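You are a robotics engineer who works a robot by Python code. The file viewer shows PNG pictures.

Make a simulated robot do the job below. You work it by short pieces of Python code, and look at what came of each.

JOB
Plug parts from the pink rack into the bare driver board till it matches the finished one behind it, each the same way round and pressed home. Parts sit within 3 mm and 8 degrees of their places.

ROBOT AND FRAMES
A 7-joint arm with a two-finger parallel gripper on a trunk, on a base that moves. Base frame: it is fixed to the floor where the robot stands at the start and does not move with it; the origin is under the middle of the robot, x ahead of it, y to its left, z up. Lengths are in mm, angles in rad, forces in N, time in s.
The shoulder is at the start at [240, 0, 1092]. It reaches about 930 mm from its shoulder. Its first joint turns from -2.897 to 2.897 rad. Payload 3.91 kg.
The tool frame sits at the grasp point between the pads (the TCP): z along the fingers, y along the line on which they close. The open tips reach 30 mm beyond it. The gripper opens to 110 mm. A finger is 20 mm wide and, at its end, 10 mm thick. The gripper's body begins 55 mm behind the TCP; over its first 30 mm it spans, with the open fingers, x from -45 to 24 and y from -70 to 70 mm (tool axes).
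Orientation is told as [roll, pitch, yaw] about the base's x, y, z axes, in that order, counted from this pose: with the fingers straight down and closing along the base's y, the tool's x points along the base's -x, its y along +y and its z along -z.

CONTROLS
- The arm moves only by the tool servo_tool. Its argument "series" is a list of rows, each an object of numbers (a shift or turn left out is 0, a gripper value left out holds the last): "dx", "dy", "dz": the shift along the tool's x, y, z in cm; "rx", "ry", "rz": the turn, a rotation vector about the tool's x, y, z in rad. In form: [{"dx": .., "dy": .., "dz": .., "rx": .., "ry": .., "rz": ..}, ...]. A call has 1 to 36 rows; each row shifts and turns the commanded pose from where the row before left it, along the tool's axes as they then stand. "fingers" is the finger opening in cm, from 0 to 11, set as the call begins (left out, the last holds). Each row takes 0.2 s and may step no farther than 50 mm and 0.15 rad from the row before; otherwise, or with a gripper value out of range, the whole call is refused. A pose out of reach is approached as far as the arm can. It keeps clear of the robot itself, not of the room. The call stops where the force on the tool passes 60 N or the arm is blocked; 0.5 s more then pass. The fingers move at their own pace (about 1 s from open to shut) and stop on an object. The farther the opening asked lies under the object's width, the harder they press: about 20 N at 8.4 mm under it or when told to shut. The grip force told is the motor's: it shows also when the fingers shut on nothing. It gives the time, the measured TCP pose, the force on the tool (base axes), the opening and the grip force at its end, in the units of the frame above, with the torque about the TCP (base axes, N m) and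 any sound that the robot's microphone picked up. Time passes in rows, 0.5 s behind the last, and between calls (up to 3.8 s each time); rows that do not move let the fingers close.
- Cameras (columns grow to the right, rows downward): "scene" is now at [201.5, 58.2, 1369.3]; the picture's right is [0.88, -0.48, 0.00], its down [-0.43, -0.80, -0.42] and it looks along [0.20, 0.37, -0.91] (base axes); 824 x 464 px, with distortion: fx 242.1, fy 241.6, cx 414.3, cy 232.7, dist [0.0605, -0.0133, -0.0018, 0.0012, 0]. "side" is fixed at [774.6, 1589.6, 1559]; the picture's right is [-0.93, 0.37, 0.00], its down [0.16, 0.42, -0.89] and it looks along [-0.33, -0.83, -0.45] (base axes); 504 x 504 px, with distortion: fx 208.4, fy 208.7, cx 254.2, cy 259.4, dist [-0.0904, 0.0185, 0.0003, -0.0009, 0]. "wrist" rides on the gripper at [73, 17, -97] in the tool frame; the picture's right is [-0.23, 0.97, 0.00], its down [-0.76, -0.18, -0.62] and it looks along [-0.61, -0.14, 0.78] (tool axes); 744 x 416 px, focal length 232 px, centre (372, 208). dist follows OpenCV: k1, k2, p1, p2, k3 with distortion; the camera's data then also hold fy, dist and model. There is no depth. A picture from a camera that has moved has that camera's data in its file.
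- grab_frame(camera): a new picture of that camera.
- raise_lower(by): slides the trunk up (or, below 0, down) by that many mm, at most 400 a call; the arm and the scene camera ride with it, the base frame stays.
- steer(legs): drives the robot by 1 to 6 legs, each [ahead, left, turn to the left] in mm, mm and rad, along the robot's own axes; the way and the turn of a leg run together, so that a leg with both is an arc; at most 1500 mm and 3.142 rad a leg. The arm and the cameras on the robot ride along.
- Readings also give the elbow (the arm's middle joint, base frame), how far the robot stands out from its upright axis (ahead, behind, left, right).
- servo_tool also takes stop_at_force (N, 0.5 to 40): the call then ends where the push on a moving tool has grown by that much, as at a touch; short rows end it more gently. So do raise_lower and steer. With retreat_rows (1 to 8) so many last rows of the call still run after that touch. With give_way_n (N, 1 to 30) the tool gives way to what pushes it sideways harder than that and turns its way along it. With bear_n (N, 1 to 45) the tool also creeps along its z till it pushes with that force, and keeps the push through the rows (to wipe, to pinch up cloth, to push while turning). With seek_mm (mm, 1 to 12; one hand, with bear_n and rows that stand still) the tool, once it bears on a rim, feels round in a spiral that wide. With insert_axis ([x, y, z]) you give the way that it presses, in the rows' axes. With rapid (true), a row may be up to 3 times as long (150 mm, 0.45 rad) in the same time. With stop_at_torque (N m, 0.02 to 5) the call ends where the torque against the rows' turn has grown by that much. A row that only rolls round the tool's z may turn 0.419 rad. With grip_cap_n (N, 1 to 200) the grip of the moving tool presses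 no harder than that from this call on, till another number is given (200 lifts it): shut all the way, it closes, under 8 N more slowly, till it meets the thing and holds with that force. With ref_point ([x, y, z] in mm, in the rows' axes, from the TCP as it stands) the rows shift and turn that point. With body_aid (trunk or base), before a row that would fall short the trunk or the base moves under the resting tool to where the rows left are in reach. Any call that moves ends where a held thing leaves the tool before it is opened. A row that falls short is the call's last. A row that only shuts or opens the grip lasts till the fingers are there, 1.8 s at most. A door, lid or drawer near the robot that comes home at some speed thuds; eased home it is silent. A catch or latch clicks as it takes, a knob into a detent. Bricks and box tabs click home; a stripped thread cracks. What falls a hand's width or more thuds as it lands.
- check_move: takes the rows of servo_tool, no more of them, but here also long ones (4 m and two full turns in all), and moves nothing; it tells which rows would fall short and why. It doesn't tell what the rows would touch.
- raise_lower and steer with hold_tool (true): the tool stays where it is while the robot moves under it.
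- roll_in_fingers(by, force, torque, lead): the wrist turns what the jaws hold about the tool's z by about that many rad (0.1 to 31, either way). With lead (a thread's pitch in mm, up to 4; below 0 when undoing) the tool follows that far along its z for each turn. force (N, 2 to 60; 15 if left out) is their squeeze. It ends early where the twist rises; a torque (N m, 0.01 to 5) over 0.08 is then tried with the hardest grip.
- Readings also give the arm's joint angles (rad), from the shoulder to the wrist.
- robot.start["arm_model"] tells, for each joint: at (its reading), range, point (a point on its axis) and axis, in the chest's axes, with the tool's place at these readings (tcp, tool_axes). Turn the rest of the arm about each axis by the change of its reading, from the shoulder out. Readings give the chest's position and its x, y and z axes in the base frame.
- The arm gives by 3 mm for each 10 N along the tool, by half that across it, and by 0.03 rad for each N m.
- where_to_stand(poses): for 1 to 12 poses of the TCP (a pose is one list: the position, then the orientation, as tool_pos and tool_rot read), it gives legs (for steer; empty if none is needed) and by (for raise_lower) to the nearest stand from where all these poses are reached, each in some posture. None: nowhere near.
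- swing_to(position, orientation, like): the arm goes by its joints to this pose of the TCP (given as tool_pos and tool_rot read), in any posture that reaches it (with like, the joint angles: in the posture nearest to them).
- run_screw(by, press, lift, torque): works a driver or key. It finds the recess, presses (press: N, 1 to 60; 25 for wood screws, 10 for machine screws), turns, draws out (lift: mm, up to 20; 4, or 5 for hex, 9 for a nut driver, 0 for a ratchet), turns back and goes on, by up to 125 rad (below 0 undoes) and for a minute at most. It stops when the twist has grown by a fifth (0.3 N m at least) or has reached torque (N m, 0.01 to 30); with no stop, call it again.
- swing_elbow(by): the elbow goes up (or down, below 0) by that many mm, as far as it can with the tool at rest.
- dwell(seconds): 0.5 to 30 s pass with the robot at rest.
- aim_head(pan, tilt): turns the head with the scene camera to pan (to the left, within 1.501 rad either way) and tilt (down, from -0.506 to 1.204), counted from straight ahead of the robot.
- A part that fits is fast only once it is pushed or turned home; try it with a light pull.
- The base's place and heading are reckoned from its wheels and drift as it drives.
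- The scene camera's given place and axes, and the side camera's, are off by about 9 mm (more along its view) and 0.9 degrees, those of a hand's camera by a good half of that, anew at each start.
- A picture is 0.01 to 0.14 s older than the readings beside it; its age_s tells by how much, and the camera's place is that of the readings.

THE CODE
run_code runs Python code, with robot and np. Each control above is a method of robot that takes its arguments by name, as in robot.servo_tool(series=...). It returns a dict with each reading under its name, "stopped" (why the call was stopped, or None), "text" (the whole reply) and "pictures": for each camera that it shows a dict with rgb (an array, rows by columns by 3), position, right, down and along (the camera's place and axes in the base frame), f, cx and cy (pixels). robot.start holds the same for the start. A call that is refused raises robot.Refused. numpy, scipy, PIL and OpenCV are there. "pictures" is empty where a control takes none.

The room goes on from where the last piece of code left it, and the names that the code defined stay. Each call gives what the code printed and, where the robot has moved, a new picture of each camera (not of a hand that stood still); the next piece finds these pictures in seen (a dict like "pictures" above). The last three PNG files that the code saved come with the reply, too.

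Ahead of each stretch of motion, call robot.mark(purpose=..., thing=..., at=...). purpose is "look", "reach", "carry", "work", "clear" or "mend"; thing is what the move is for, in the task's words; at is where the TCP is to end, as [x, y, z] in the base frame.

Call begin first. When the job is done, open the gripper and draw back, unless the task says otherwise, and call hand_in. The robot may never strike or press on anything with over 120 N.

Request:
begin()

```text
The code runs in /workdir/runs/start0.
clock: 0.0
tool_pos: [442.4, -363.9, 1047.0]
tool_rot: [-0.002, 0.001, 0.0]
wrist_force: [0.6, 1.0, 0.1]
ft_torque: [0.01, -0.02, 0.01]
opening: 110.0
grip_force: 0.1
joint angles: [-0.005, 1.888, 1.332, 2.009, 1.183, 1.642, 1.086]
elbow: [577.3, -34.1, 1209.4]
trunk travel left (down, up): [-607.0, 76.0]
robot x, y, heading: [-2.8, 1.1, -0.001]
stands out: [654.0, 340.0, 340.0, 435.0]
chest position: [139.5, 1.0, 1091.6]
chest axes: [[1.0, 0.0, 0.0], [0.0, 1.0, 0.0], [0.0, 0.0, 1.0]]
head pan, tilt: [1.075, 1.134]
at 0 s; pictures: scene, wrist, side
```

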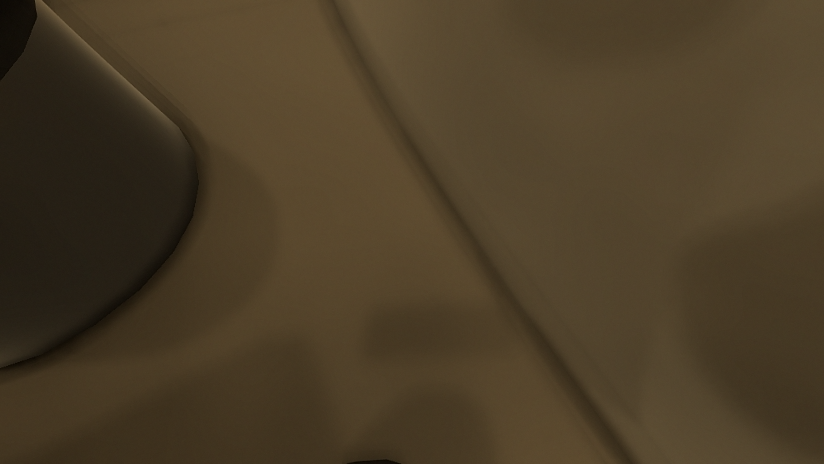

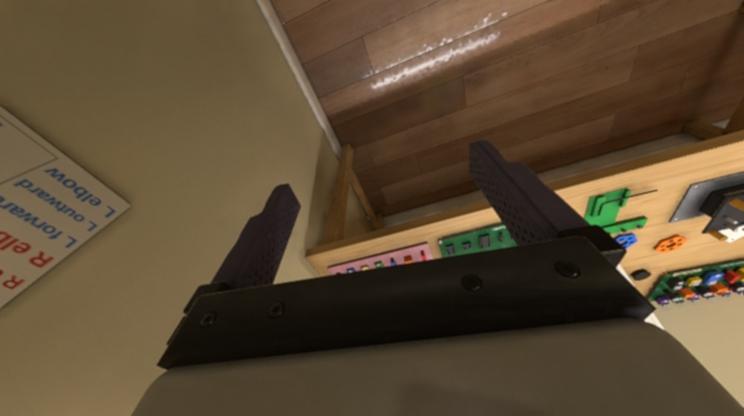

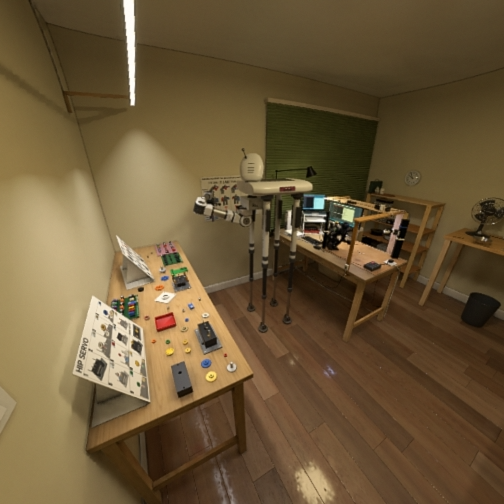

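```python
import numpy as np, cv2
from PIL import Image
for k,v in robot.start.items():
    if k not in ('pictures','text'): print(k, v)
for c,p in robot.start['pictures'].items():
    print(c,{k:v for k,v in p.items() if k!='rgb'})
Image.fromarray(robot.start['pictures']['side']['rgb']).resize((1512,1512),Image.LANCZOS).save('side.png')
```

```text
stopped None
clock 0.0
tool_pos [442.4, -363.9, 1047.0]
tool_rot [-0.002, 0.001, 0.0]
wrist_force [0.6, 1.0, 0.1]
ft_torque [0.01, -0.02, 0.01]
opening 110.0
grip_force 0.1
joint angles [-0.005, 1.888, 1.332, 2.009, 1.183, 1.642, 1.086]
elbow [577.3, -34.1, 1209.4]
trunk travel left (down, up) [-607.0, 76.0]
robot x, y, heading [-2.8, 1.1, -0.001]
stands out [654.0, 340.0, 340.0, 435.0]
chest position [139.5, 1.0, 1091.6]
chest axes [[1.0, 0.0, 0.0], [0.0, 1.0, 0.0], [0.0, 0.0, 1.0]]
head pan, tilt [1.075, 1.134]
arm_model {'at': [-0.00524, 1.88792, 1.33238, 2.00852, 1.18264, 1.64183, 1.08612], 'range': [[-2.86234, 2.86234], [-1.15192, 2.16421], [-2.56563, 2.56563], [0.03491, 2.56563], [-2.86234, 2.86234], [-2.00713, 2.00713], [-3.00197, 3.00197]], 'point': [[100.0, 0.0, 100.0], [100.0, 0.0, 0.0], [202.6, 0.5, 33.7], [439.6, -32.5, 120.2], [415.4, -148.6, 141.7], [301.6, -364.6, 159.1], [301.6, -364.6, 89.1]], 'axis': [[0.0, 0.0, -1.0], [0.0052, -1.0, 0.0], [0.9501, 0.005, 0.3119], [0.3043, -0.2345, -0.9232], [-0.4648, -0.8826, 0.071], [0.8848, -0.466, 0.0], [0.0, -0.0001, -1.0]], 'slides': [False, False, False, False, False, False, False], 'tcp': [301.6, -364.6, -45.9], 'tool_axes': [[-1.0, 0.0, 0.0], [0.0, 1.0, -0.0001], [0.0, -0.0001, -1.0]]}
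scene {'position': array([ 201.5,   58.2, 1369.3]), 'right': array([ 0.8794, -0.476 ,  0.    ]), 'down': array([-0.4313, -0.7968, -0.4231]), 'along': array([ 0.2014,  0.3721, -0.9061]), 'f': 242.1, 'cx': 414.3, 'cy': 232.7, 'fy': 241.6, 'dist': array([ 0.0605, -0.0133, -0.0018,  0.0012,  0.    ]), 'model': 'radial', 'age_s': 0.085}
wrist {'position': array([ 368.4, -347.7, 1145.5]), 'right': array([ 2.274e-01,  9.738e-01, -4.000e-04]), 'down': array([ 0.7623, -0.1777,  0.6224]), 'along': array([ 0.606 , -0.1418, -0.7828]), 'f': 232.0, 'cx': 372.0, 'cy': 208.0, 'age_s': 0.088}
side {'position': array([ 774.6, 1589.6, 1559. ]), 'right': array([-0.9308,  0.3655,  0.    ]), 'down': array([ 0.1631,  0.4154, -0.8949]), 'along': array([-0.327 , -0.833 , -0.4463]), 'f': 208.4, 'cx': 254.2, 'cy': 259.4, 'fy': 208.7, 'dist': array([-0.0904,  0.0185,  0.0003, -0.0009,  0.    ]), 'model': 'radial', 'age_s': 0.109}
at 0 s; pictures: side.png
```

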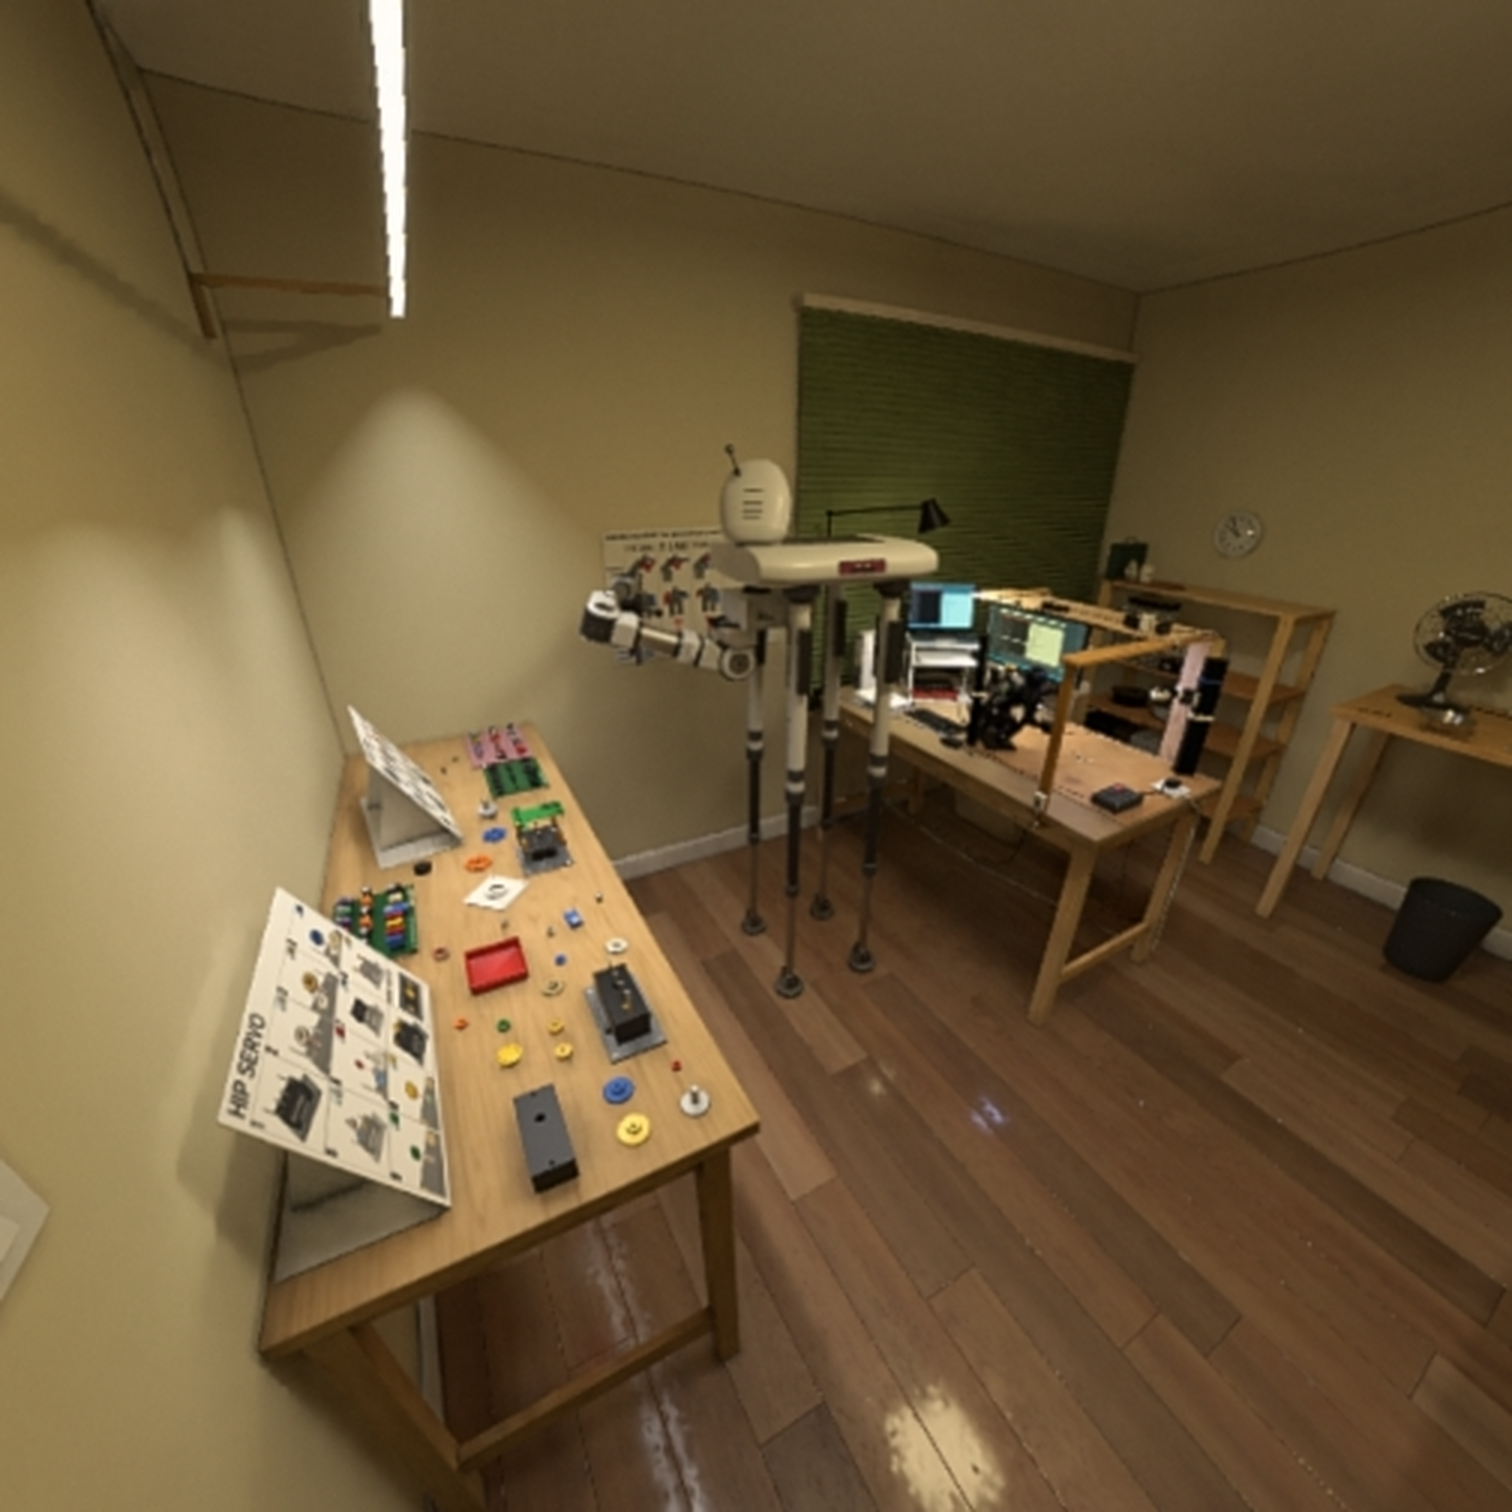

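```python
robot.mark(purpose="look", thing="pink rack and driver boards", at=[442.4,-363.9,1047.0])
r=robot.aim_head(pan=-0.35,tilt=0.65)
print(r['text'])
def info(p): print({k:v for k,v in p.items() if k!='rgb'})
for c,p in r['pictures'].items(): print(c); info(p)
```

```text
clock: 1.9
tool_pos: [442.4, -363.9, 1047.0]
tool_rot: [-0.002, 0.001, 0.0]
wrist_force: [-0.4, -0.2, 0.0]
ft_torque: [-0.01, 0.01, -0.03]
opening: 110.0
grip_force: 0.0
joint angles: [-0.005, 1.888, 1.332, 2.009, 1.183, 1.642, 1.086]
elbow: [578.7, -29.7, 1210.7]
trunk travel left (down, up): [-607.0, 76.0]
robot x, y, heading: [-2.8, 1.1, -0.001]
stands out: [654.0, 340.0, 340.0, 435.0]
chest position: [139.5, 1.0, 1091.6]
chest axes: [[1.0, 0.0, 0.0], [0.0, 1.0, 0.0], [0.0, 0.0, 1.0]]
head pan, tilt: [-0.349, 0.649]
at 2 s; pictures: scene, wrist, side
```

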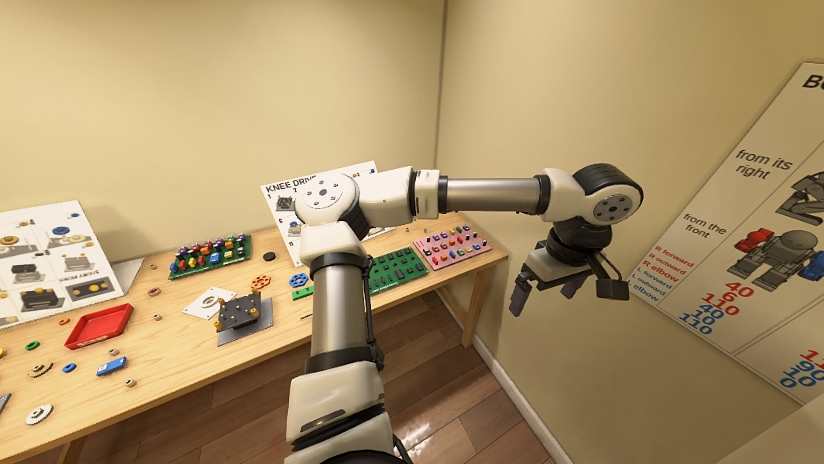

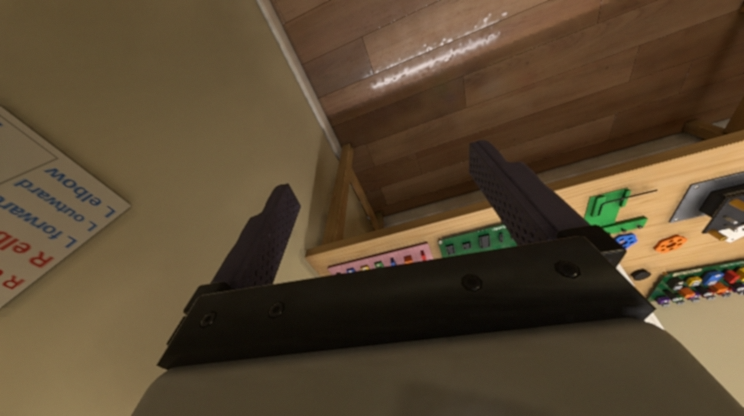

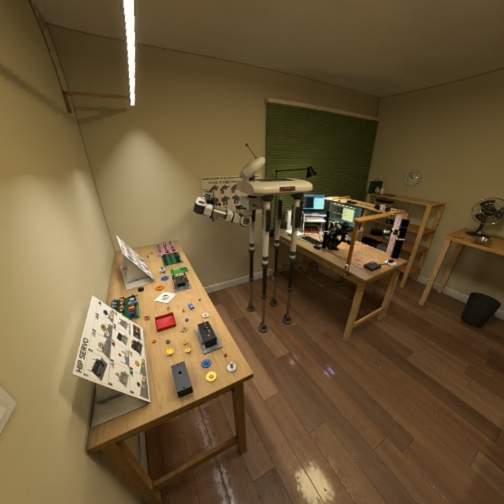

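```python
from scipy.spatial.transform import Rotation as Rot
def info(p): print({k:v for k,v in p.items() if k!='rgb'})
for c,p in seen.items(): print(c); info(p)
def crop(p,x0,y0,x1,y1,s,name):
    im=p['rgb'] if isinstance(p,dict) else p
    Image.fromarray(im[y0:y1,x0:x1]).resize((int((x1-x0)*s),int((y1-y0)*s)),Image.BICUBIC).save(name)
def KD(p):
    K=np.array([[p['f'],0,p['cx']],[0,p.get('fy',p['f']),p['cy']],[0,0,1.]])
    D=np.array(p.get('dist',np.zeros(5)),float)
    return K,D
def Rc(p): return np.array([p['right'],p['down'],p['along']],float)
def ray(p,u,v):
    K,D=KD(p)
    n=cv2.undistortPointsIter(np.array([[[u,v]]],float),K,D,None,None,(3,100,1e-9))[0,0]
    d=Rc(p).T@np.array([n[0],n[1],1.]); return np.array(p['position'],float),d/np.linalg.norm(d)
def onz(p,u,v,z):
    o,d=ray(p,u,v); return o+d*(z-o[2])/d[2]
def proj(p,X):
    K,D=KD(p); X=np.atleast_2d(np.array(X,float))
    c=(X-p['position'])@Rc(p).T
    return cv2.projectPoints(c,np.zeros(3),np.zeros(3),K,D)[0][:,0]
def tri(obs):
    A=np.zeros((3,3));b=np.zeros(3)
    for p,u,v in obs:
        o,d=ray(p,u,v);M=np.eye(3)-np.outer(d,d);A+=M;b+=M@o
    X=np.linalg.solve(A,b)
    return X,[np.round(proj(p,X)[0]-[u,v],1) for p,u,v in obs]
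S0=dict(seen)
crop(seen['scene'],340,200,520,320,8,'a.png')
crop(seen['scene'],140,200,320,350,8,'b.png')
crop(seen['side'],100,225,220,335,10,'c.png')
```

```text
scene
{'position': array([ 261.2,  -33.1, 1409.7]), 'right': array([-0.3414, -0.9399,  0.    ]), 'down': array([-0.5682,  0.2064, -0.7966]), 'along': array([ 0.7487, -0.2719, -0.6045]), 'f': 242.1, 'cx': 414.3, 'cy': 232.7, 'fy': 241.6, 'dist': array([ 0.0605, -0.0133, -0.0018,  0.0012,  0.    ]), 'model': 'radial', 'age_s': 0.092}
wrist
{'position': array([ 368.4, -347.7, 1145.5]), 'right': array([ 2.273e-01,  9.738e-01, -4.000e-04]), 'down': array([ 0.7623, -0.1776,  0.6224]), 'along': array([ 0.606 , -0.1418, -0.7827]), 'f': 232.0, 'cx': 372.0, 'cy': 208.0, 'age_s': 0.095}
side
{'position': array([ 774.6, 1589.6, 1559. ]), 'right': array([-0.9308,  0.3655,  0.    ]), 'down': array([ 0.1631,  0.4154, -0.8949]), 'along': array([-0.327 , -0.833 , -0.4463]), 'f': 208.4, 'cx': 254.2, 'cy': 259.4, 'fy': 208.7, 'dist': array([-0.0904,  0.0185,  0.0003, -0.0009,  0.    ]), 'model': 'radial', 'age_s': 0.117}
at 2 s; pictures: a.png, b.png, c.png
```

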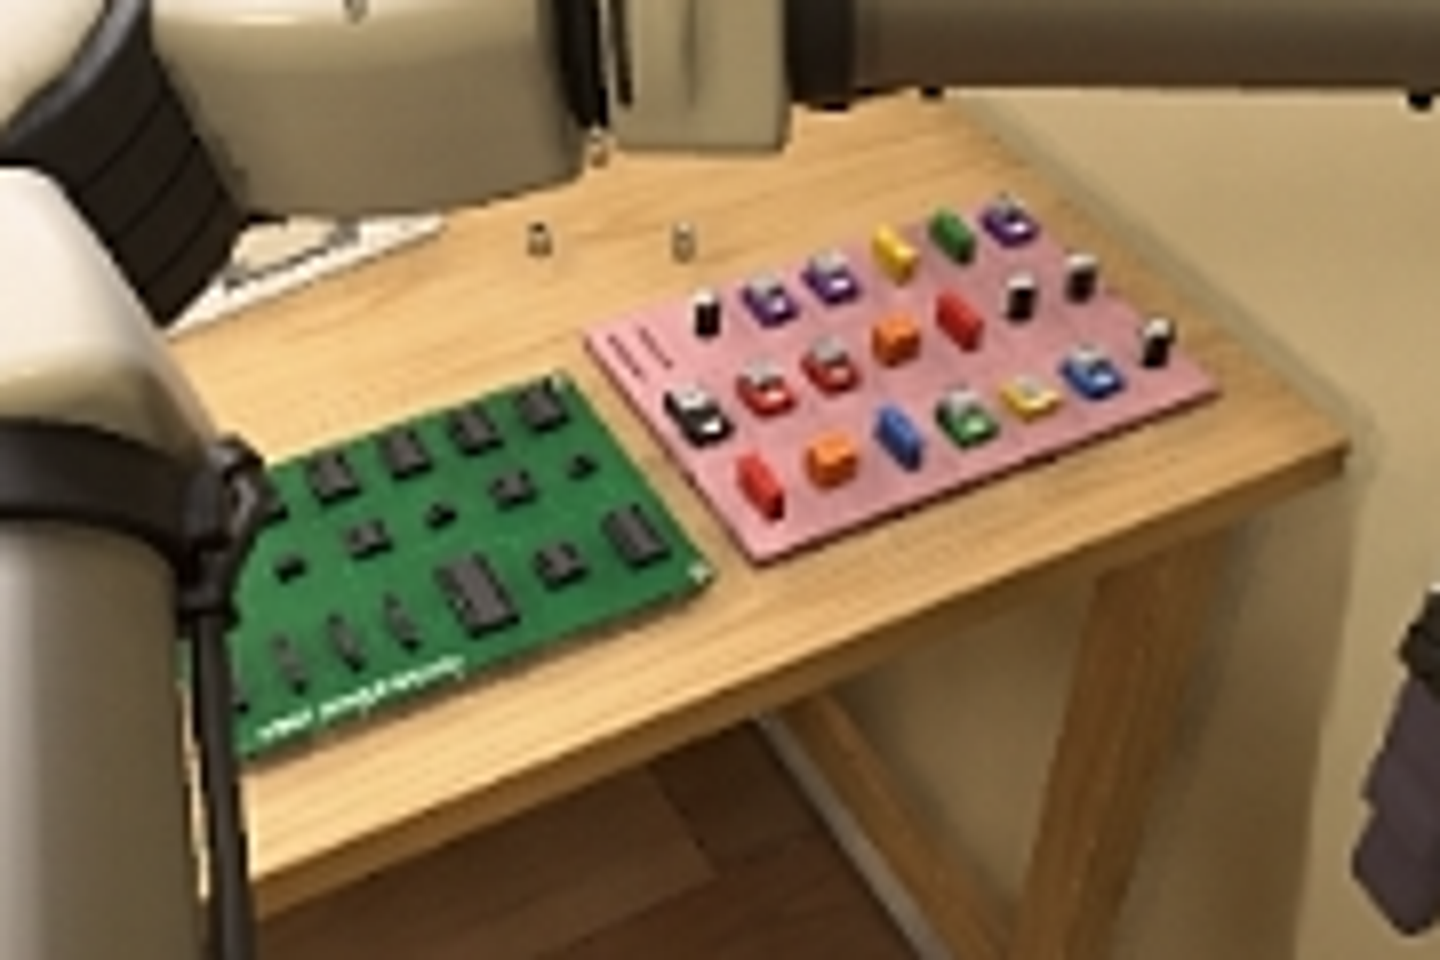

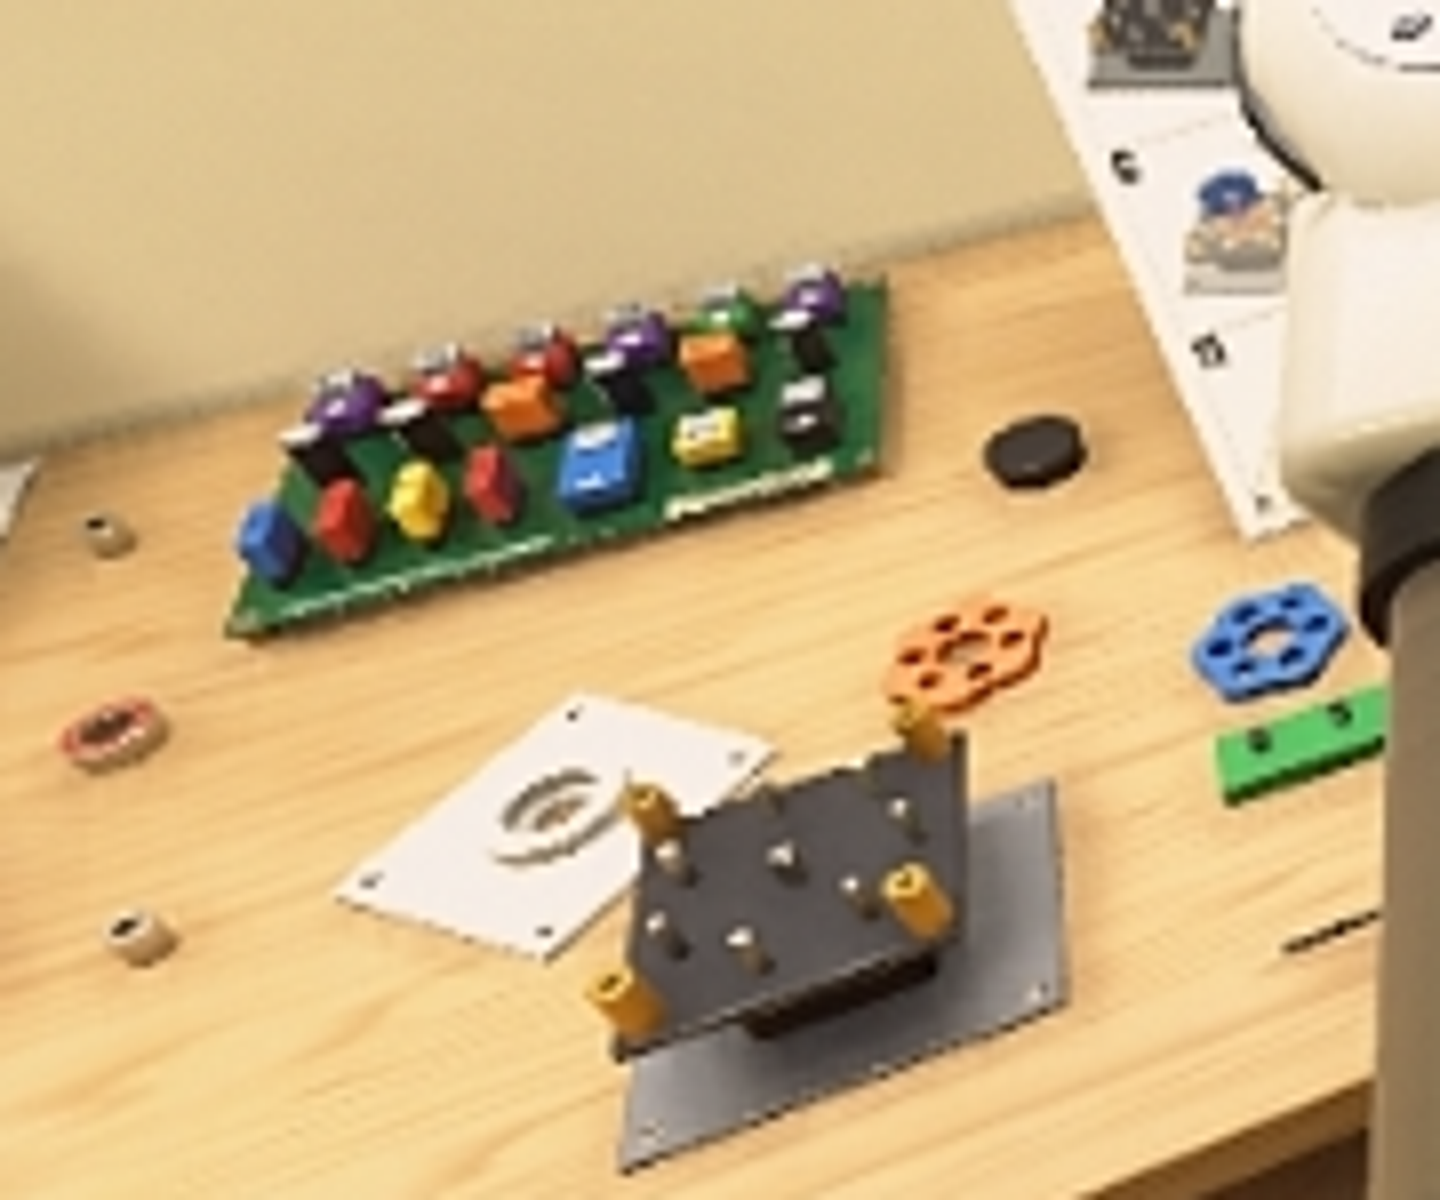

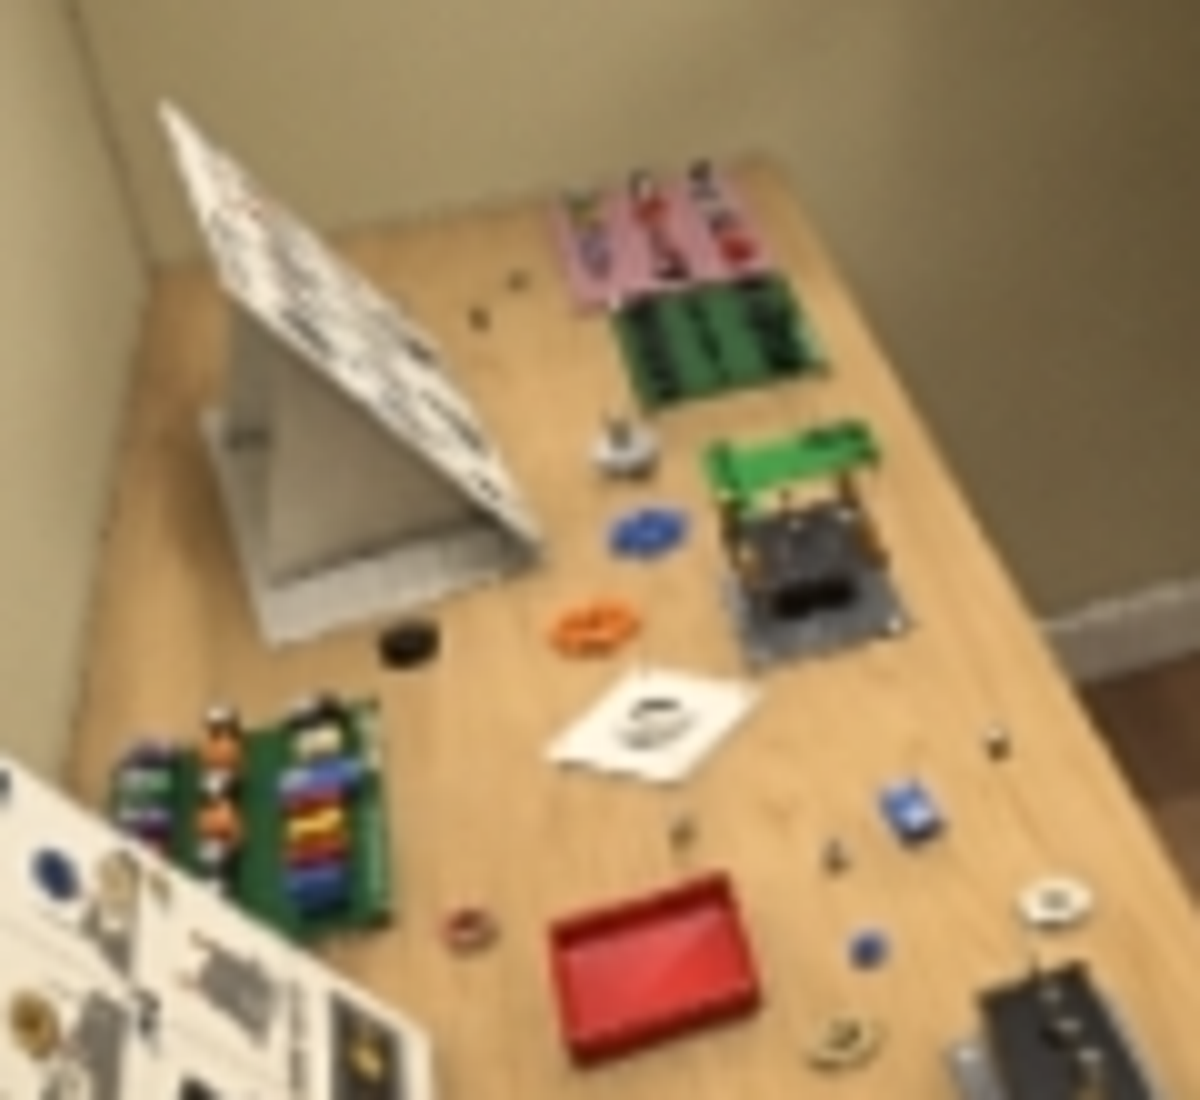

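```python
sc,sd,wr=S0['scene'],S0['side'],S0['wrist']
A=lambda X,Y:(sc,340+(X+.5)/8-.5,200+(Y+.5)/8-.5)
B=lambda X,Y:(sc,140+(X+.5)/8-.5,200+(Y+.5)/8-.5)
C=lambda X,Y:(sd,100+(X+.5)/10-.5,225+(Y+.5)/10-.5)
print('corner',tri([A(1348,440),C(768,152),(wr,305,257)]))
print('orange disc',tri([B(965,650),C(595,627)]))
print('blue disc',tri([B(1270,635),C(648,530)]))
print('black',tri([B(1035,445),C(408,640)]))
print('bearing',tri([B(112,728),C(468,925)]))
print('ref FL',tri([B(225,628),C(390,918)]))
print('ref FR',tri([B(880,465),C(378,703)]))
print('board FR',tri([A(718,578),C(782,277),(wr,438,240)]))
print('board BR',tri([A(562,370),C(610,310)]))
print('rack FR',tri([A(1222,388),C(725,168),(wr,327,267)]))
```

```text
corner (array([ 794.01255663, -620.385471  ,  764.45143796]), [array([1.7, 1.2]), array([0.2, 0.5]), array([1.2, 3.9])])
orange disc (array([960.68179742, 264.45650559, 771.85138471]), [array([-0.6,  3. ]), array([-1.2, -0.8])])
blue disc (array([924.41166478, 146.37885006, 773.66019353]), [array([-0.4,  2.7]), array([-1.1, -0.7])])
black (array([1080.46721984,  247.14814918,  779.33237133]), [array([-0.3,  2.7]), array([-1.2, -0.9])])
bearing (array([1024.9498844 ,  561.66298152,  775.83739371]), [array([-1.1,  3.5]), array([-1.7, -0.9])])
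ref FL (array([1068.53444291,  540.42168439,  777.54617077]), [array([-1. ,  3.8]), array([-1.9, -1.1])])
ref FR (array([1094.38961607,  312.66573254,  775.45779037]), [array([-0.4,  2.7]), array([-1.3, -0.9])])
board FR (array([ 801.5643865 , -287.67856763,  768.09198434]), [array([0.4, 3.4]), array([-0.4, -0.2]), array([0.3, 3.7])])
board BR (array([ 955.46803093, -265.66615235,  776.68109964]), [array([-0.1,  2.3]), array([-0.8, -0.7])])
rack FR (array([ 839.76257813, -577.83959356,  769.99871592]), [array([1.2, 1.8]), array([0.1, 0.4]), array([0.7, 4.1])])
at 2 s; pictures: none, as the robot has not moved
```

```python
zt=765
for n,(u,v) in dict(edgeR=(508,255),edgeM=(420,289),edgeL=(200,386),edgeLL=(40,453),backL=(120,262),backM=(270,226),backR=(455,211)).items():
    print(n,onz(sc,u,v,zt).round())
for n,(u,v) in dict(f1=(474,349),f2=(510,406),f3=(555,462)).items():
    print(n,onz(sc,u,v,0).round())
print('card TL',tri([(sc,260,185),C(225,290)]))
print('card TR',tri([(sc,375,161),C(160,100)]))
print('card BL',tri([(sc,296,267),C(545,545)]))
print('hipcard',tri([(sc,78,200),(sd,93,296)]))
for n,(X,Y) in dict(rFL=(757,560),rFR=(1222,388),rBL=(583,335),bFR=(718,578),bBR=(562,370),bFLish=(240,760)).items():
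    print(n,onz(*A(X,Y),770).round())
for n,(X,Y) in dict(FL=(225,628),FR=(880,465),BR=(888,275)).items():
    print(n,onz(*B(X,Y),775).round())
# top-down rectified
def ortho(p,x0,x1,y0,y1,z,s):
    xs=np.arange(x1,x0,-1/s); ys=np.arange(y1,y0,-1/s)
    Y,X=np.meshgrid(ys,xs)
    P=np.stack([X,Y,np.full_like(X,z)],-1).reshape(-1,3)
    c=(P-p['position'])@Rc(p).T
    K,D=KD(p)
    x=c[:,0]/c[:,2];y=c[:,1]/c[:,2];r2=x*x+y*y
    rad=1+D[0]*r2+D[1]*r2*r2+D[4]*r2**3
    xd=x*rad+2*D[2]*x*y+D[3]*(r2+2*x*x); yd=y*rad+D[2]*(r2+2*y*y)+2*D[3]*x*y
    u=(K[0,0]*xd+K[0,2]);v=(K[1,1]*yd+K[1,2]); u[c[:,2]<=0]=-10
    return cv2.remap(p['rgb'],u.reshape(X.shape).astype(np.float32),v.reshape(X.shape).astype(np.float32),cv2.INTER_CUBIC)
Image.fromarray(ortho(sc,650,1400,-750,750,770,1)).save('a.png')
```

```text
edgeR [ 800. -616.  765.]
edgeM [ 758. -234.  765.]
edgeL [671. 352. 765.]
edgeLL [637. 606. 765.]
backL [1255.  741.  765.]
backM [1327.  269.  765.]
backR [1159. -575.  765.]
f1 [ 829. -610.    0.]
f2 [ 531. -626.    0.]
f3 [ 309. -675.    0.]
card TL (array([1137.2649049 ,  195.22245099, 1029.26578548]), [array([0.1, 3.3]), array([-1.1, -1.4])])
card TR (array([1246.73780172, -216.38839306, 1030.29560322]), [array([-0. ,  0.9]), array([-0.3, -0.4])])
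card BL (array([991.5745519 , 153.57540084, 776.52889236]), [array([-0.2,  1.2]), array([-0.5, -0.4])])
hipcard (array([1188.14723279,  656.97469929, 1028.55389823]), [array([0. , 3.9]), array([-1.9, -1.8])])
rFL [ 820. -313.  770.]
rFR [ 851. -580.  770.]
rBL [ 999. -293.  770.]
bFR [ 816. -292.  770.]
bBR [ 976. -273.  770.]
bFLish [789. -70. 770.]
FL [1091.  546.  775.]
FR [1111.  314.  775.]
BR [1273.  333.  775.]
at 2 s; pictures: a.png
```

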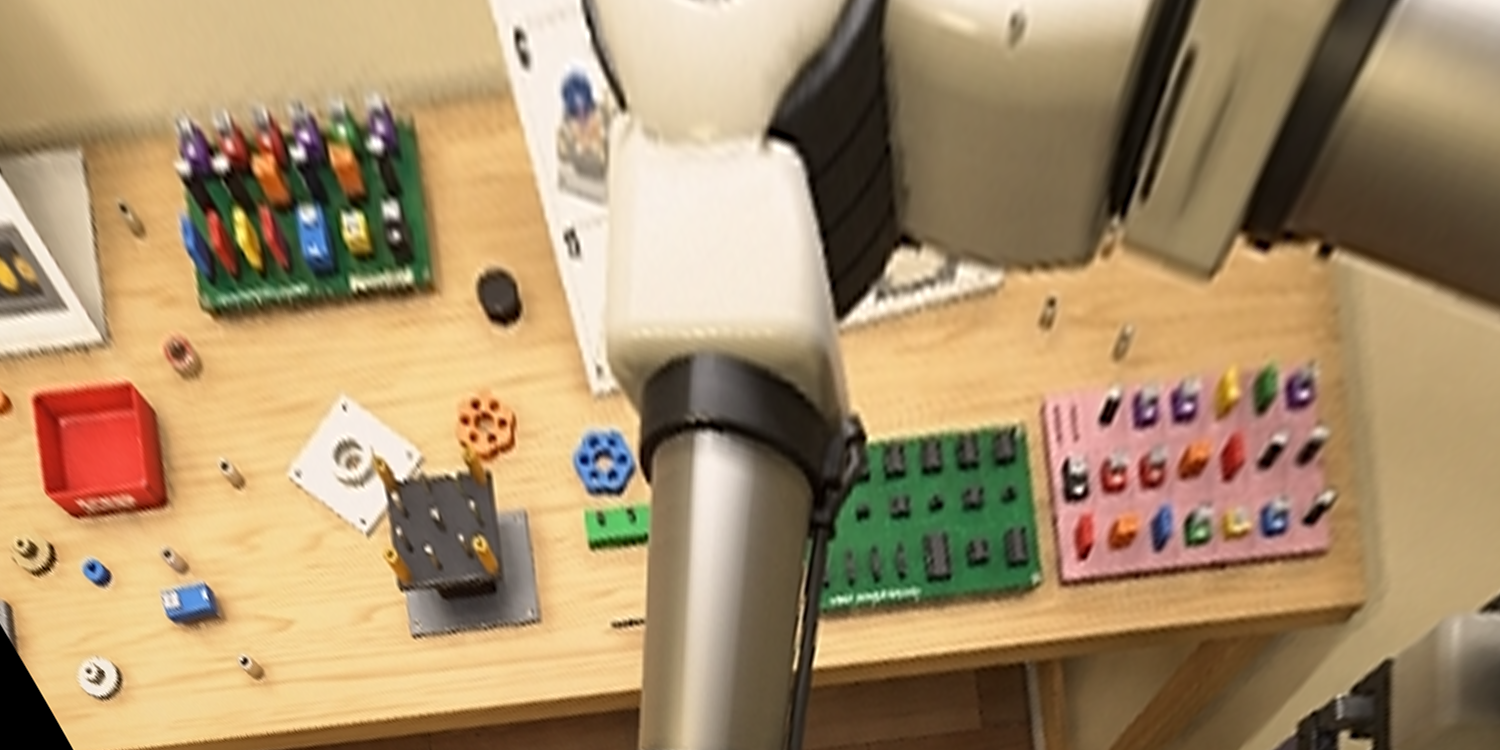

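```python
R0=np.diag([-1.,1,-1])
def RM(rpy): return Rot.from_euler('xyz',rpy).as_matrix()@R0
def RPY(R): return Rot.from_matrix(R@R0).as_euler('xyz')
AM=robot.start['arm_model']
def fk(q,chest=None,axes=None):
    T=np.eye(4);pts=[]
    for i in range(7):
        a=np.array(AM['axis'][i]);a=a/np.linalg.norm(a);p=np.array(AM['point'][i])
        pts.append((T@np.r_[p,1])[:3])
        M=np.eye(4);M[:3,:3]=Rot.from_rotvec(a*(q[i]-AM['at'][i])).as_matrix();M[:3,3]=p-M[:3,:3]@p
        T=T@M
    P=(T@np.r_[AM['tcp'],1])[:3];R=T[:3,:3]@np.array(AM['tool_axes']).T
    pts=np.array(pts)
    if chest is not None:
        Ax=np.array(axes).T;P=Ax@P+chest;R=Ax@R;pts=pts@Ax.T+chest
    return P,R,pts
print(fk(np.zeros(7)))
for u,v in [(790,987),(862,962),(752,925),(822,910)]:
    print('foot',onz(sd,u/3-.33,v/3-.33,15).round())
print('stray',tri([(sc,111,366),C(912,812)]), onz(sc,111,366,780))
print(robot.where_to_stand(poses=[[1158,423,863,0,0,0.125],[800,560,810,0,0,0.125]]))
crop(sc,85,345,145,395,20,'a.png')
```

```text
(array([ 9.99765107e+01,  6.42676482e-02, -9.24986246e+02]), array([[-1.00000000e+00, -2.72127262e-05, -1.41989743e-05],
       [-2.72136124e-05,  1.00000000e+00,  6.24313369e-05],
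       [ 1.41972753e-05,  6.24317232e-05, -1.00000000e+00]]), array([[ 1.00000000e+02,  0.00000000e+00,  1.00000000e+02],
       [ 1.00000000e+02,  0.00000000e+00,  0.00000000e+00],
       [ 1.00024947e+02, -3.35205459e-02, -1.07993973e+02],
       [ 1.35285183e+02, -2.41328885e-02, -3.59980016e+02],
       [ 9.99832792e+01, -2.62190325e-02, -4.75222697e+02],
       [ 9.99732282e+01,  3.47076019e-02, -7.19986249e+02],
       [ 9.99784280e+01,  4.23394179e-02, -7.89986248e+02]]))
foot [129. 187.  15.]
foot [-154.  171.   15.]
foot [ 135. -159.   15.]
foot [-151. -143.   15.]
stray (array([778.47741422, 553.26285558, 778.08432334]), [array([-2.5,  4.7]), array([-1.6, -0.5])]) [788.50564427 552.13180827 780.        ]
{'stopped': None, 'text': 'legs: [[375.0, 225.0, 0.0]]\nby: 0.0', 'legs': [[375.0, 225.0, 0.0]], 'by': 0.0, 'pictures': {}}
at 2 s; pictures: scene, wrist, side, a.png
```

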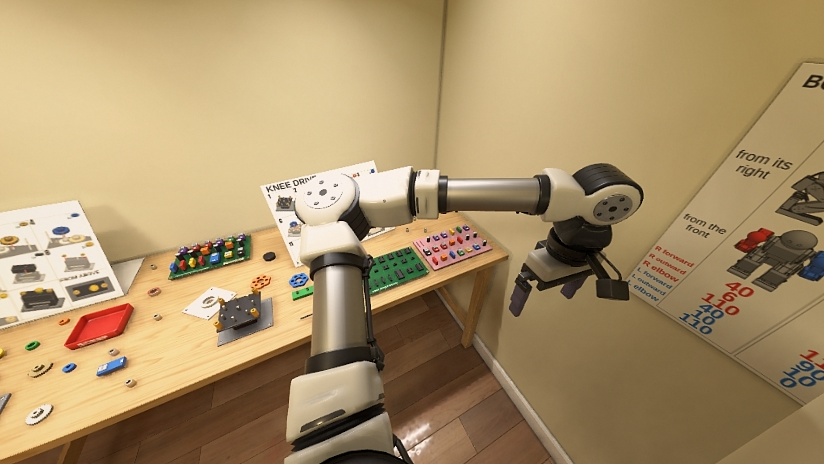

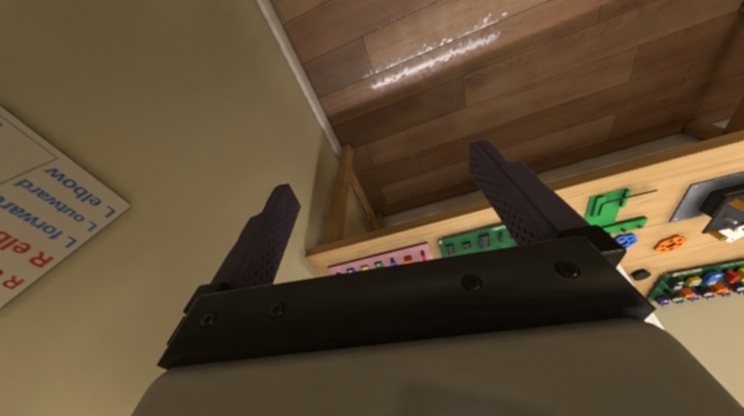

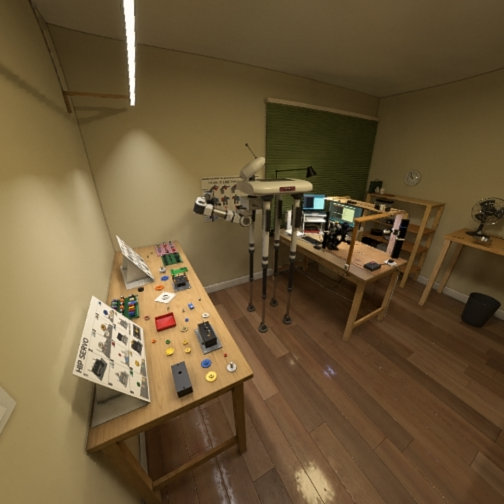

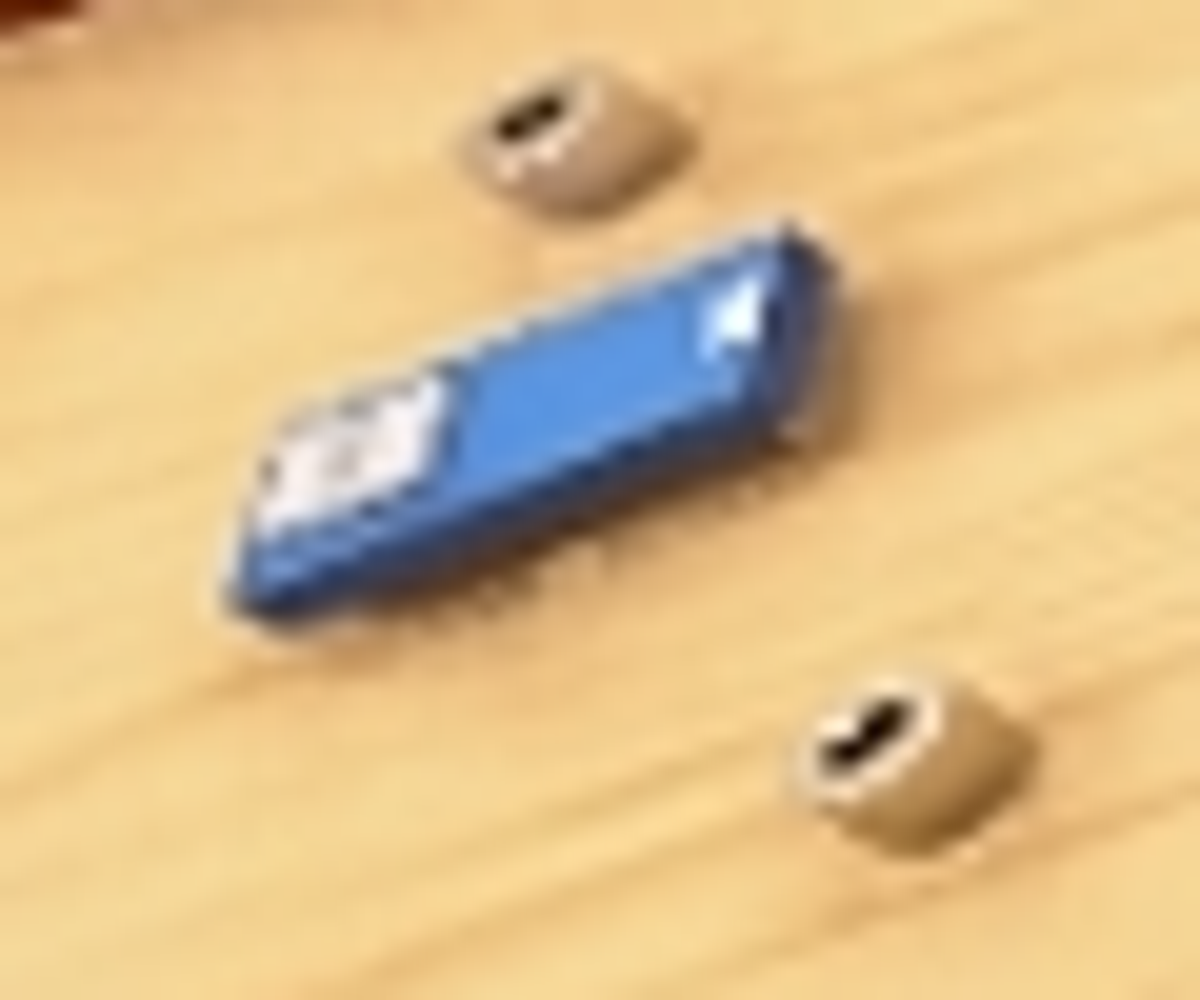

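```python
def leg_to(x,y,h,cur):
    dx,dy=x-cur[0],y-cur[1];c,s=np.cos(cur[2]),np.sin(cur[2])
    d=np.array([c*dx+s*dy,-s*dx+c*dy]);t=h-cur[2]
    if abs(t)>1e-6:
        M=np.array([[np.sin(t),-(1-np.cos(t))],[1-np.cos(t),np.sin(t)]])/t
        d=np.linalg.solve(M,d)
    return [float(d[0]),float(d[1]),float(t)]
robot.mark(purpose="look", thing="finished driver board", at=[775,-20,1047])
r=robot.steer(legs=[leg_to(285,290,0.125,[-2.8,1.1,-0.001])])
print(r['text'])
r=robot.aim_head(pan=0.2,tilt=0.75)
last=r
```

```text
clock: 4.5
tool_pos: [778.7, -12.4, 1046.9]
tool_rot: [-0.003, 0.001, 0.129]
wrist_force: [-0.1, 1.2, -0.2]
ft_torque: [-0.02, 0.01, -0.05]
opening: 110.0
grip_force: 0.1
joint angles: [-0.005, 1.887, 1.332, 2.009, 1.183, 1.641, 1.086]
elbow: [873.9, 333.2, 1210.0]
trunk travel left (down, up): [-607.0, 76.0]
robot x, y, heading: [294.4, 291.0, 0.13]
stands out: [655.0, 340.0, 340.0, 434.0]
chest position: [433.9, 310.0, 1092.6]
chest axes: [[0.9916, 0.1293, -0.001], [-0.1293, 0.9916, -0.0012], [0.0009, 0.0013, 1.0]]
head pan, tilt: [-0.349, 0.649]
at 6 s; pictures: scene, wrist, side
```

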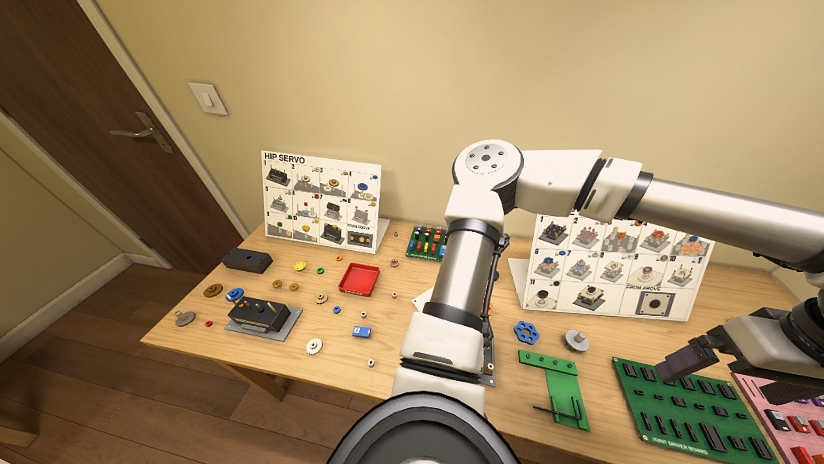

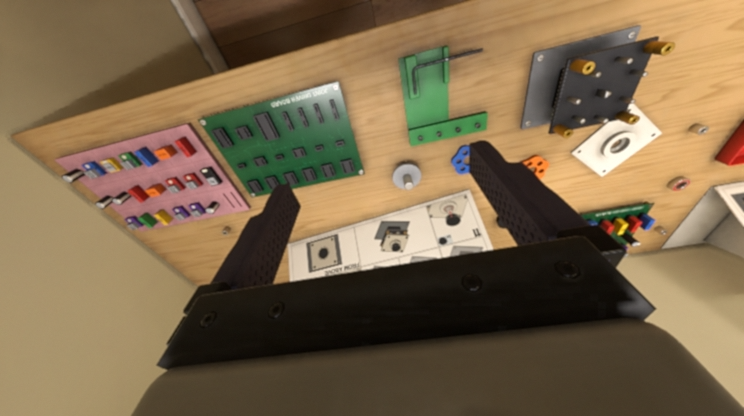

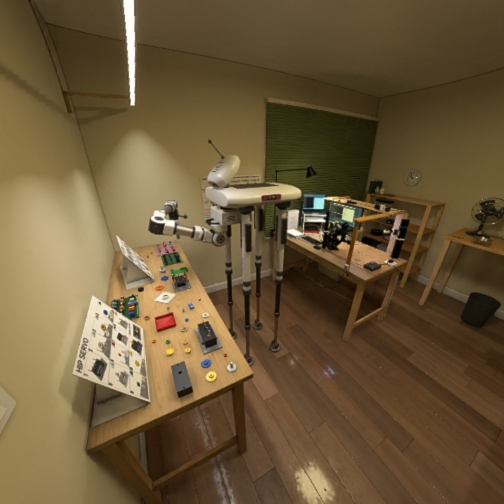

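```python
S1=dict(seen)
for c,p in seen.items(): print(c); info(p)
w=seen['wrist']
Image.fromarray(ortho(w,760,1030,-620,-20,770,2.5)).save('a.png')
crop(seen['scene'],600,340,824,464,7,'b.png')
def smooth_path(P0,R0_,wps,vmax=45,wmax=0.135,minrows=2):
    """wps: list of (P,R); returns list of poses on a rounded, eased path"""
    Ps=[np.array(P0,float)]+[np.array(w[0],float) for w in wps]
    Rs=[R0_]+[w[1] for w in wps]
    dense=[];rv=[]
    for i in range(len(Ps)-1):
        dr=Rot.from_matrix(Rs[i+1]@Rs[i].T).as_rotvec()
        L=max(np.linalg.norm(Ps[i+1]-Ps[i])/vmax,np.linalg.norm(dr)/wmax,1e-3)
        n=max(2,int(L*20))
        for t in np.arange(n)/n: dense.append((Ps[i]+t*(Ps[i+1]-Ps[i]),Rot.from_rotvec(dr*t).as_matrix()@Rs[i],L/n))
    dense.append((Ps[-1],Rs[-1],0))
    s=np.r_[0,np.cumsum([d[2] for d in dense[:-1]])]
    tot=s[-1]; n=max(minrows,int(np.ceil(tot+1.0)))
    v=np.ones(n); 
    if n>=3: v[0]=0.55;v[-1]=0.45
    ss=np.cumsum(v)/v.sum()*tot
    out=[]
    for x in ss:
        i=min(np.searchsorted(s,x,side='right')-1,len(dense)-2);t=(x-s[i])/(s[i+1]-s[i])
        dr=Rot.from_matrix(dense[i+1][1]@dense[i][1].T).as_rotvec()
        out.append((dense[i][0]+t*(dense[i+1][0]-dense[i][0]),Rot.from_rotvec(dr*t).as_matrix()@dense[i][1]))
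    out[-1]=(Ps[-1],Rs[-1])
    return out
def to_rows(P,R,poses):
    rows=[]
    for P1,R1 in poses:
        d=R.T@(P1-P)/10;w=Rot.from_matrix(R.T@R1).as_rotvec()
        rows.append(dict(dx=float(d[0]),dy=float(d[1]),dz=float(d[2]),rx=float(w[0]),ry=float(w[1]),rz=float(w[2])))
        P,R=P1,R1
    return rows
def pose(r): return np.array(r['tool_pos'],float),RM(r['tool_rot'])
P,R=pose(last)
rows=to_rows(P,R,smooth_path(P,R,[([1000,330,960],RM([0,0,0.25])),([1150,425,870],RM([0,0,0.35]))]))
print(len(rows),robot.check_move(series=rows)['text'])
```

```text
scene
{'position': array([ 548.8,  341.4, 1400.1]), 'right': array([ 0.3224, -0.9466,  0.    ]), 'down': array([-0.6453, -0.2198, -0.7316]), 'along': array([ 0.6926,  0.2359, -0.6817]), 'f': 242.1, 'cx': 414.3, 'cy': 232.7, 'fy': 241.6, 'dist': array([ 0.0605, -0.0133, -0.0018,  0.0012,  0.    ]), 'model': 'radial', 'age_s': 0.084}
wrist
{'position': array([ 703.5,   -8.9, 1143.9]), 'right': array([ 9.860e-02,  9.951e-01, -7.000e-04]), 'down': array([ 0.7778, -0.0767,  0.6238]), 'along': array([ 0.6206, -0.062 , -0.7816]), 'f': 232.0, 'cx': 372.0, 'cy': 208.0, 'age_s': 0.086}
side
{'position': array([ 774.6, 1589.6, 1559. ]), 'right': array([-0.9308,  0.3655,  0.    ]), 'down': array([ 0.1631,  0.4154, -0.8949]), 'along': array([-0.327 , -0.833 , -0.4463]), 'f': 208.4, 'cx': 254.2, 'cy': 259.4, 'fy': 208.7, 'dist': array([-0.0904,  0.0185,  0.0003, -0.0009,  0.    ]), 'model': 'radial', 'age_s': 0.108}
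15 every row is in reach
at 6 s; pictures: scene, wrist, side, a.png, b.png
```

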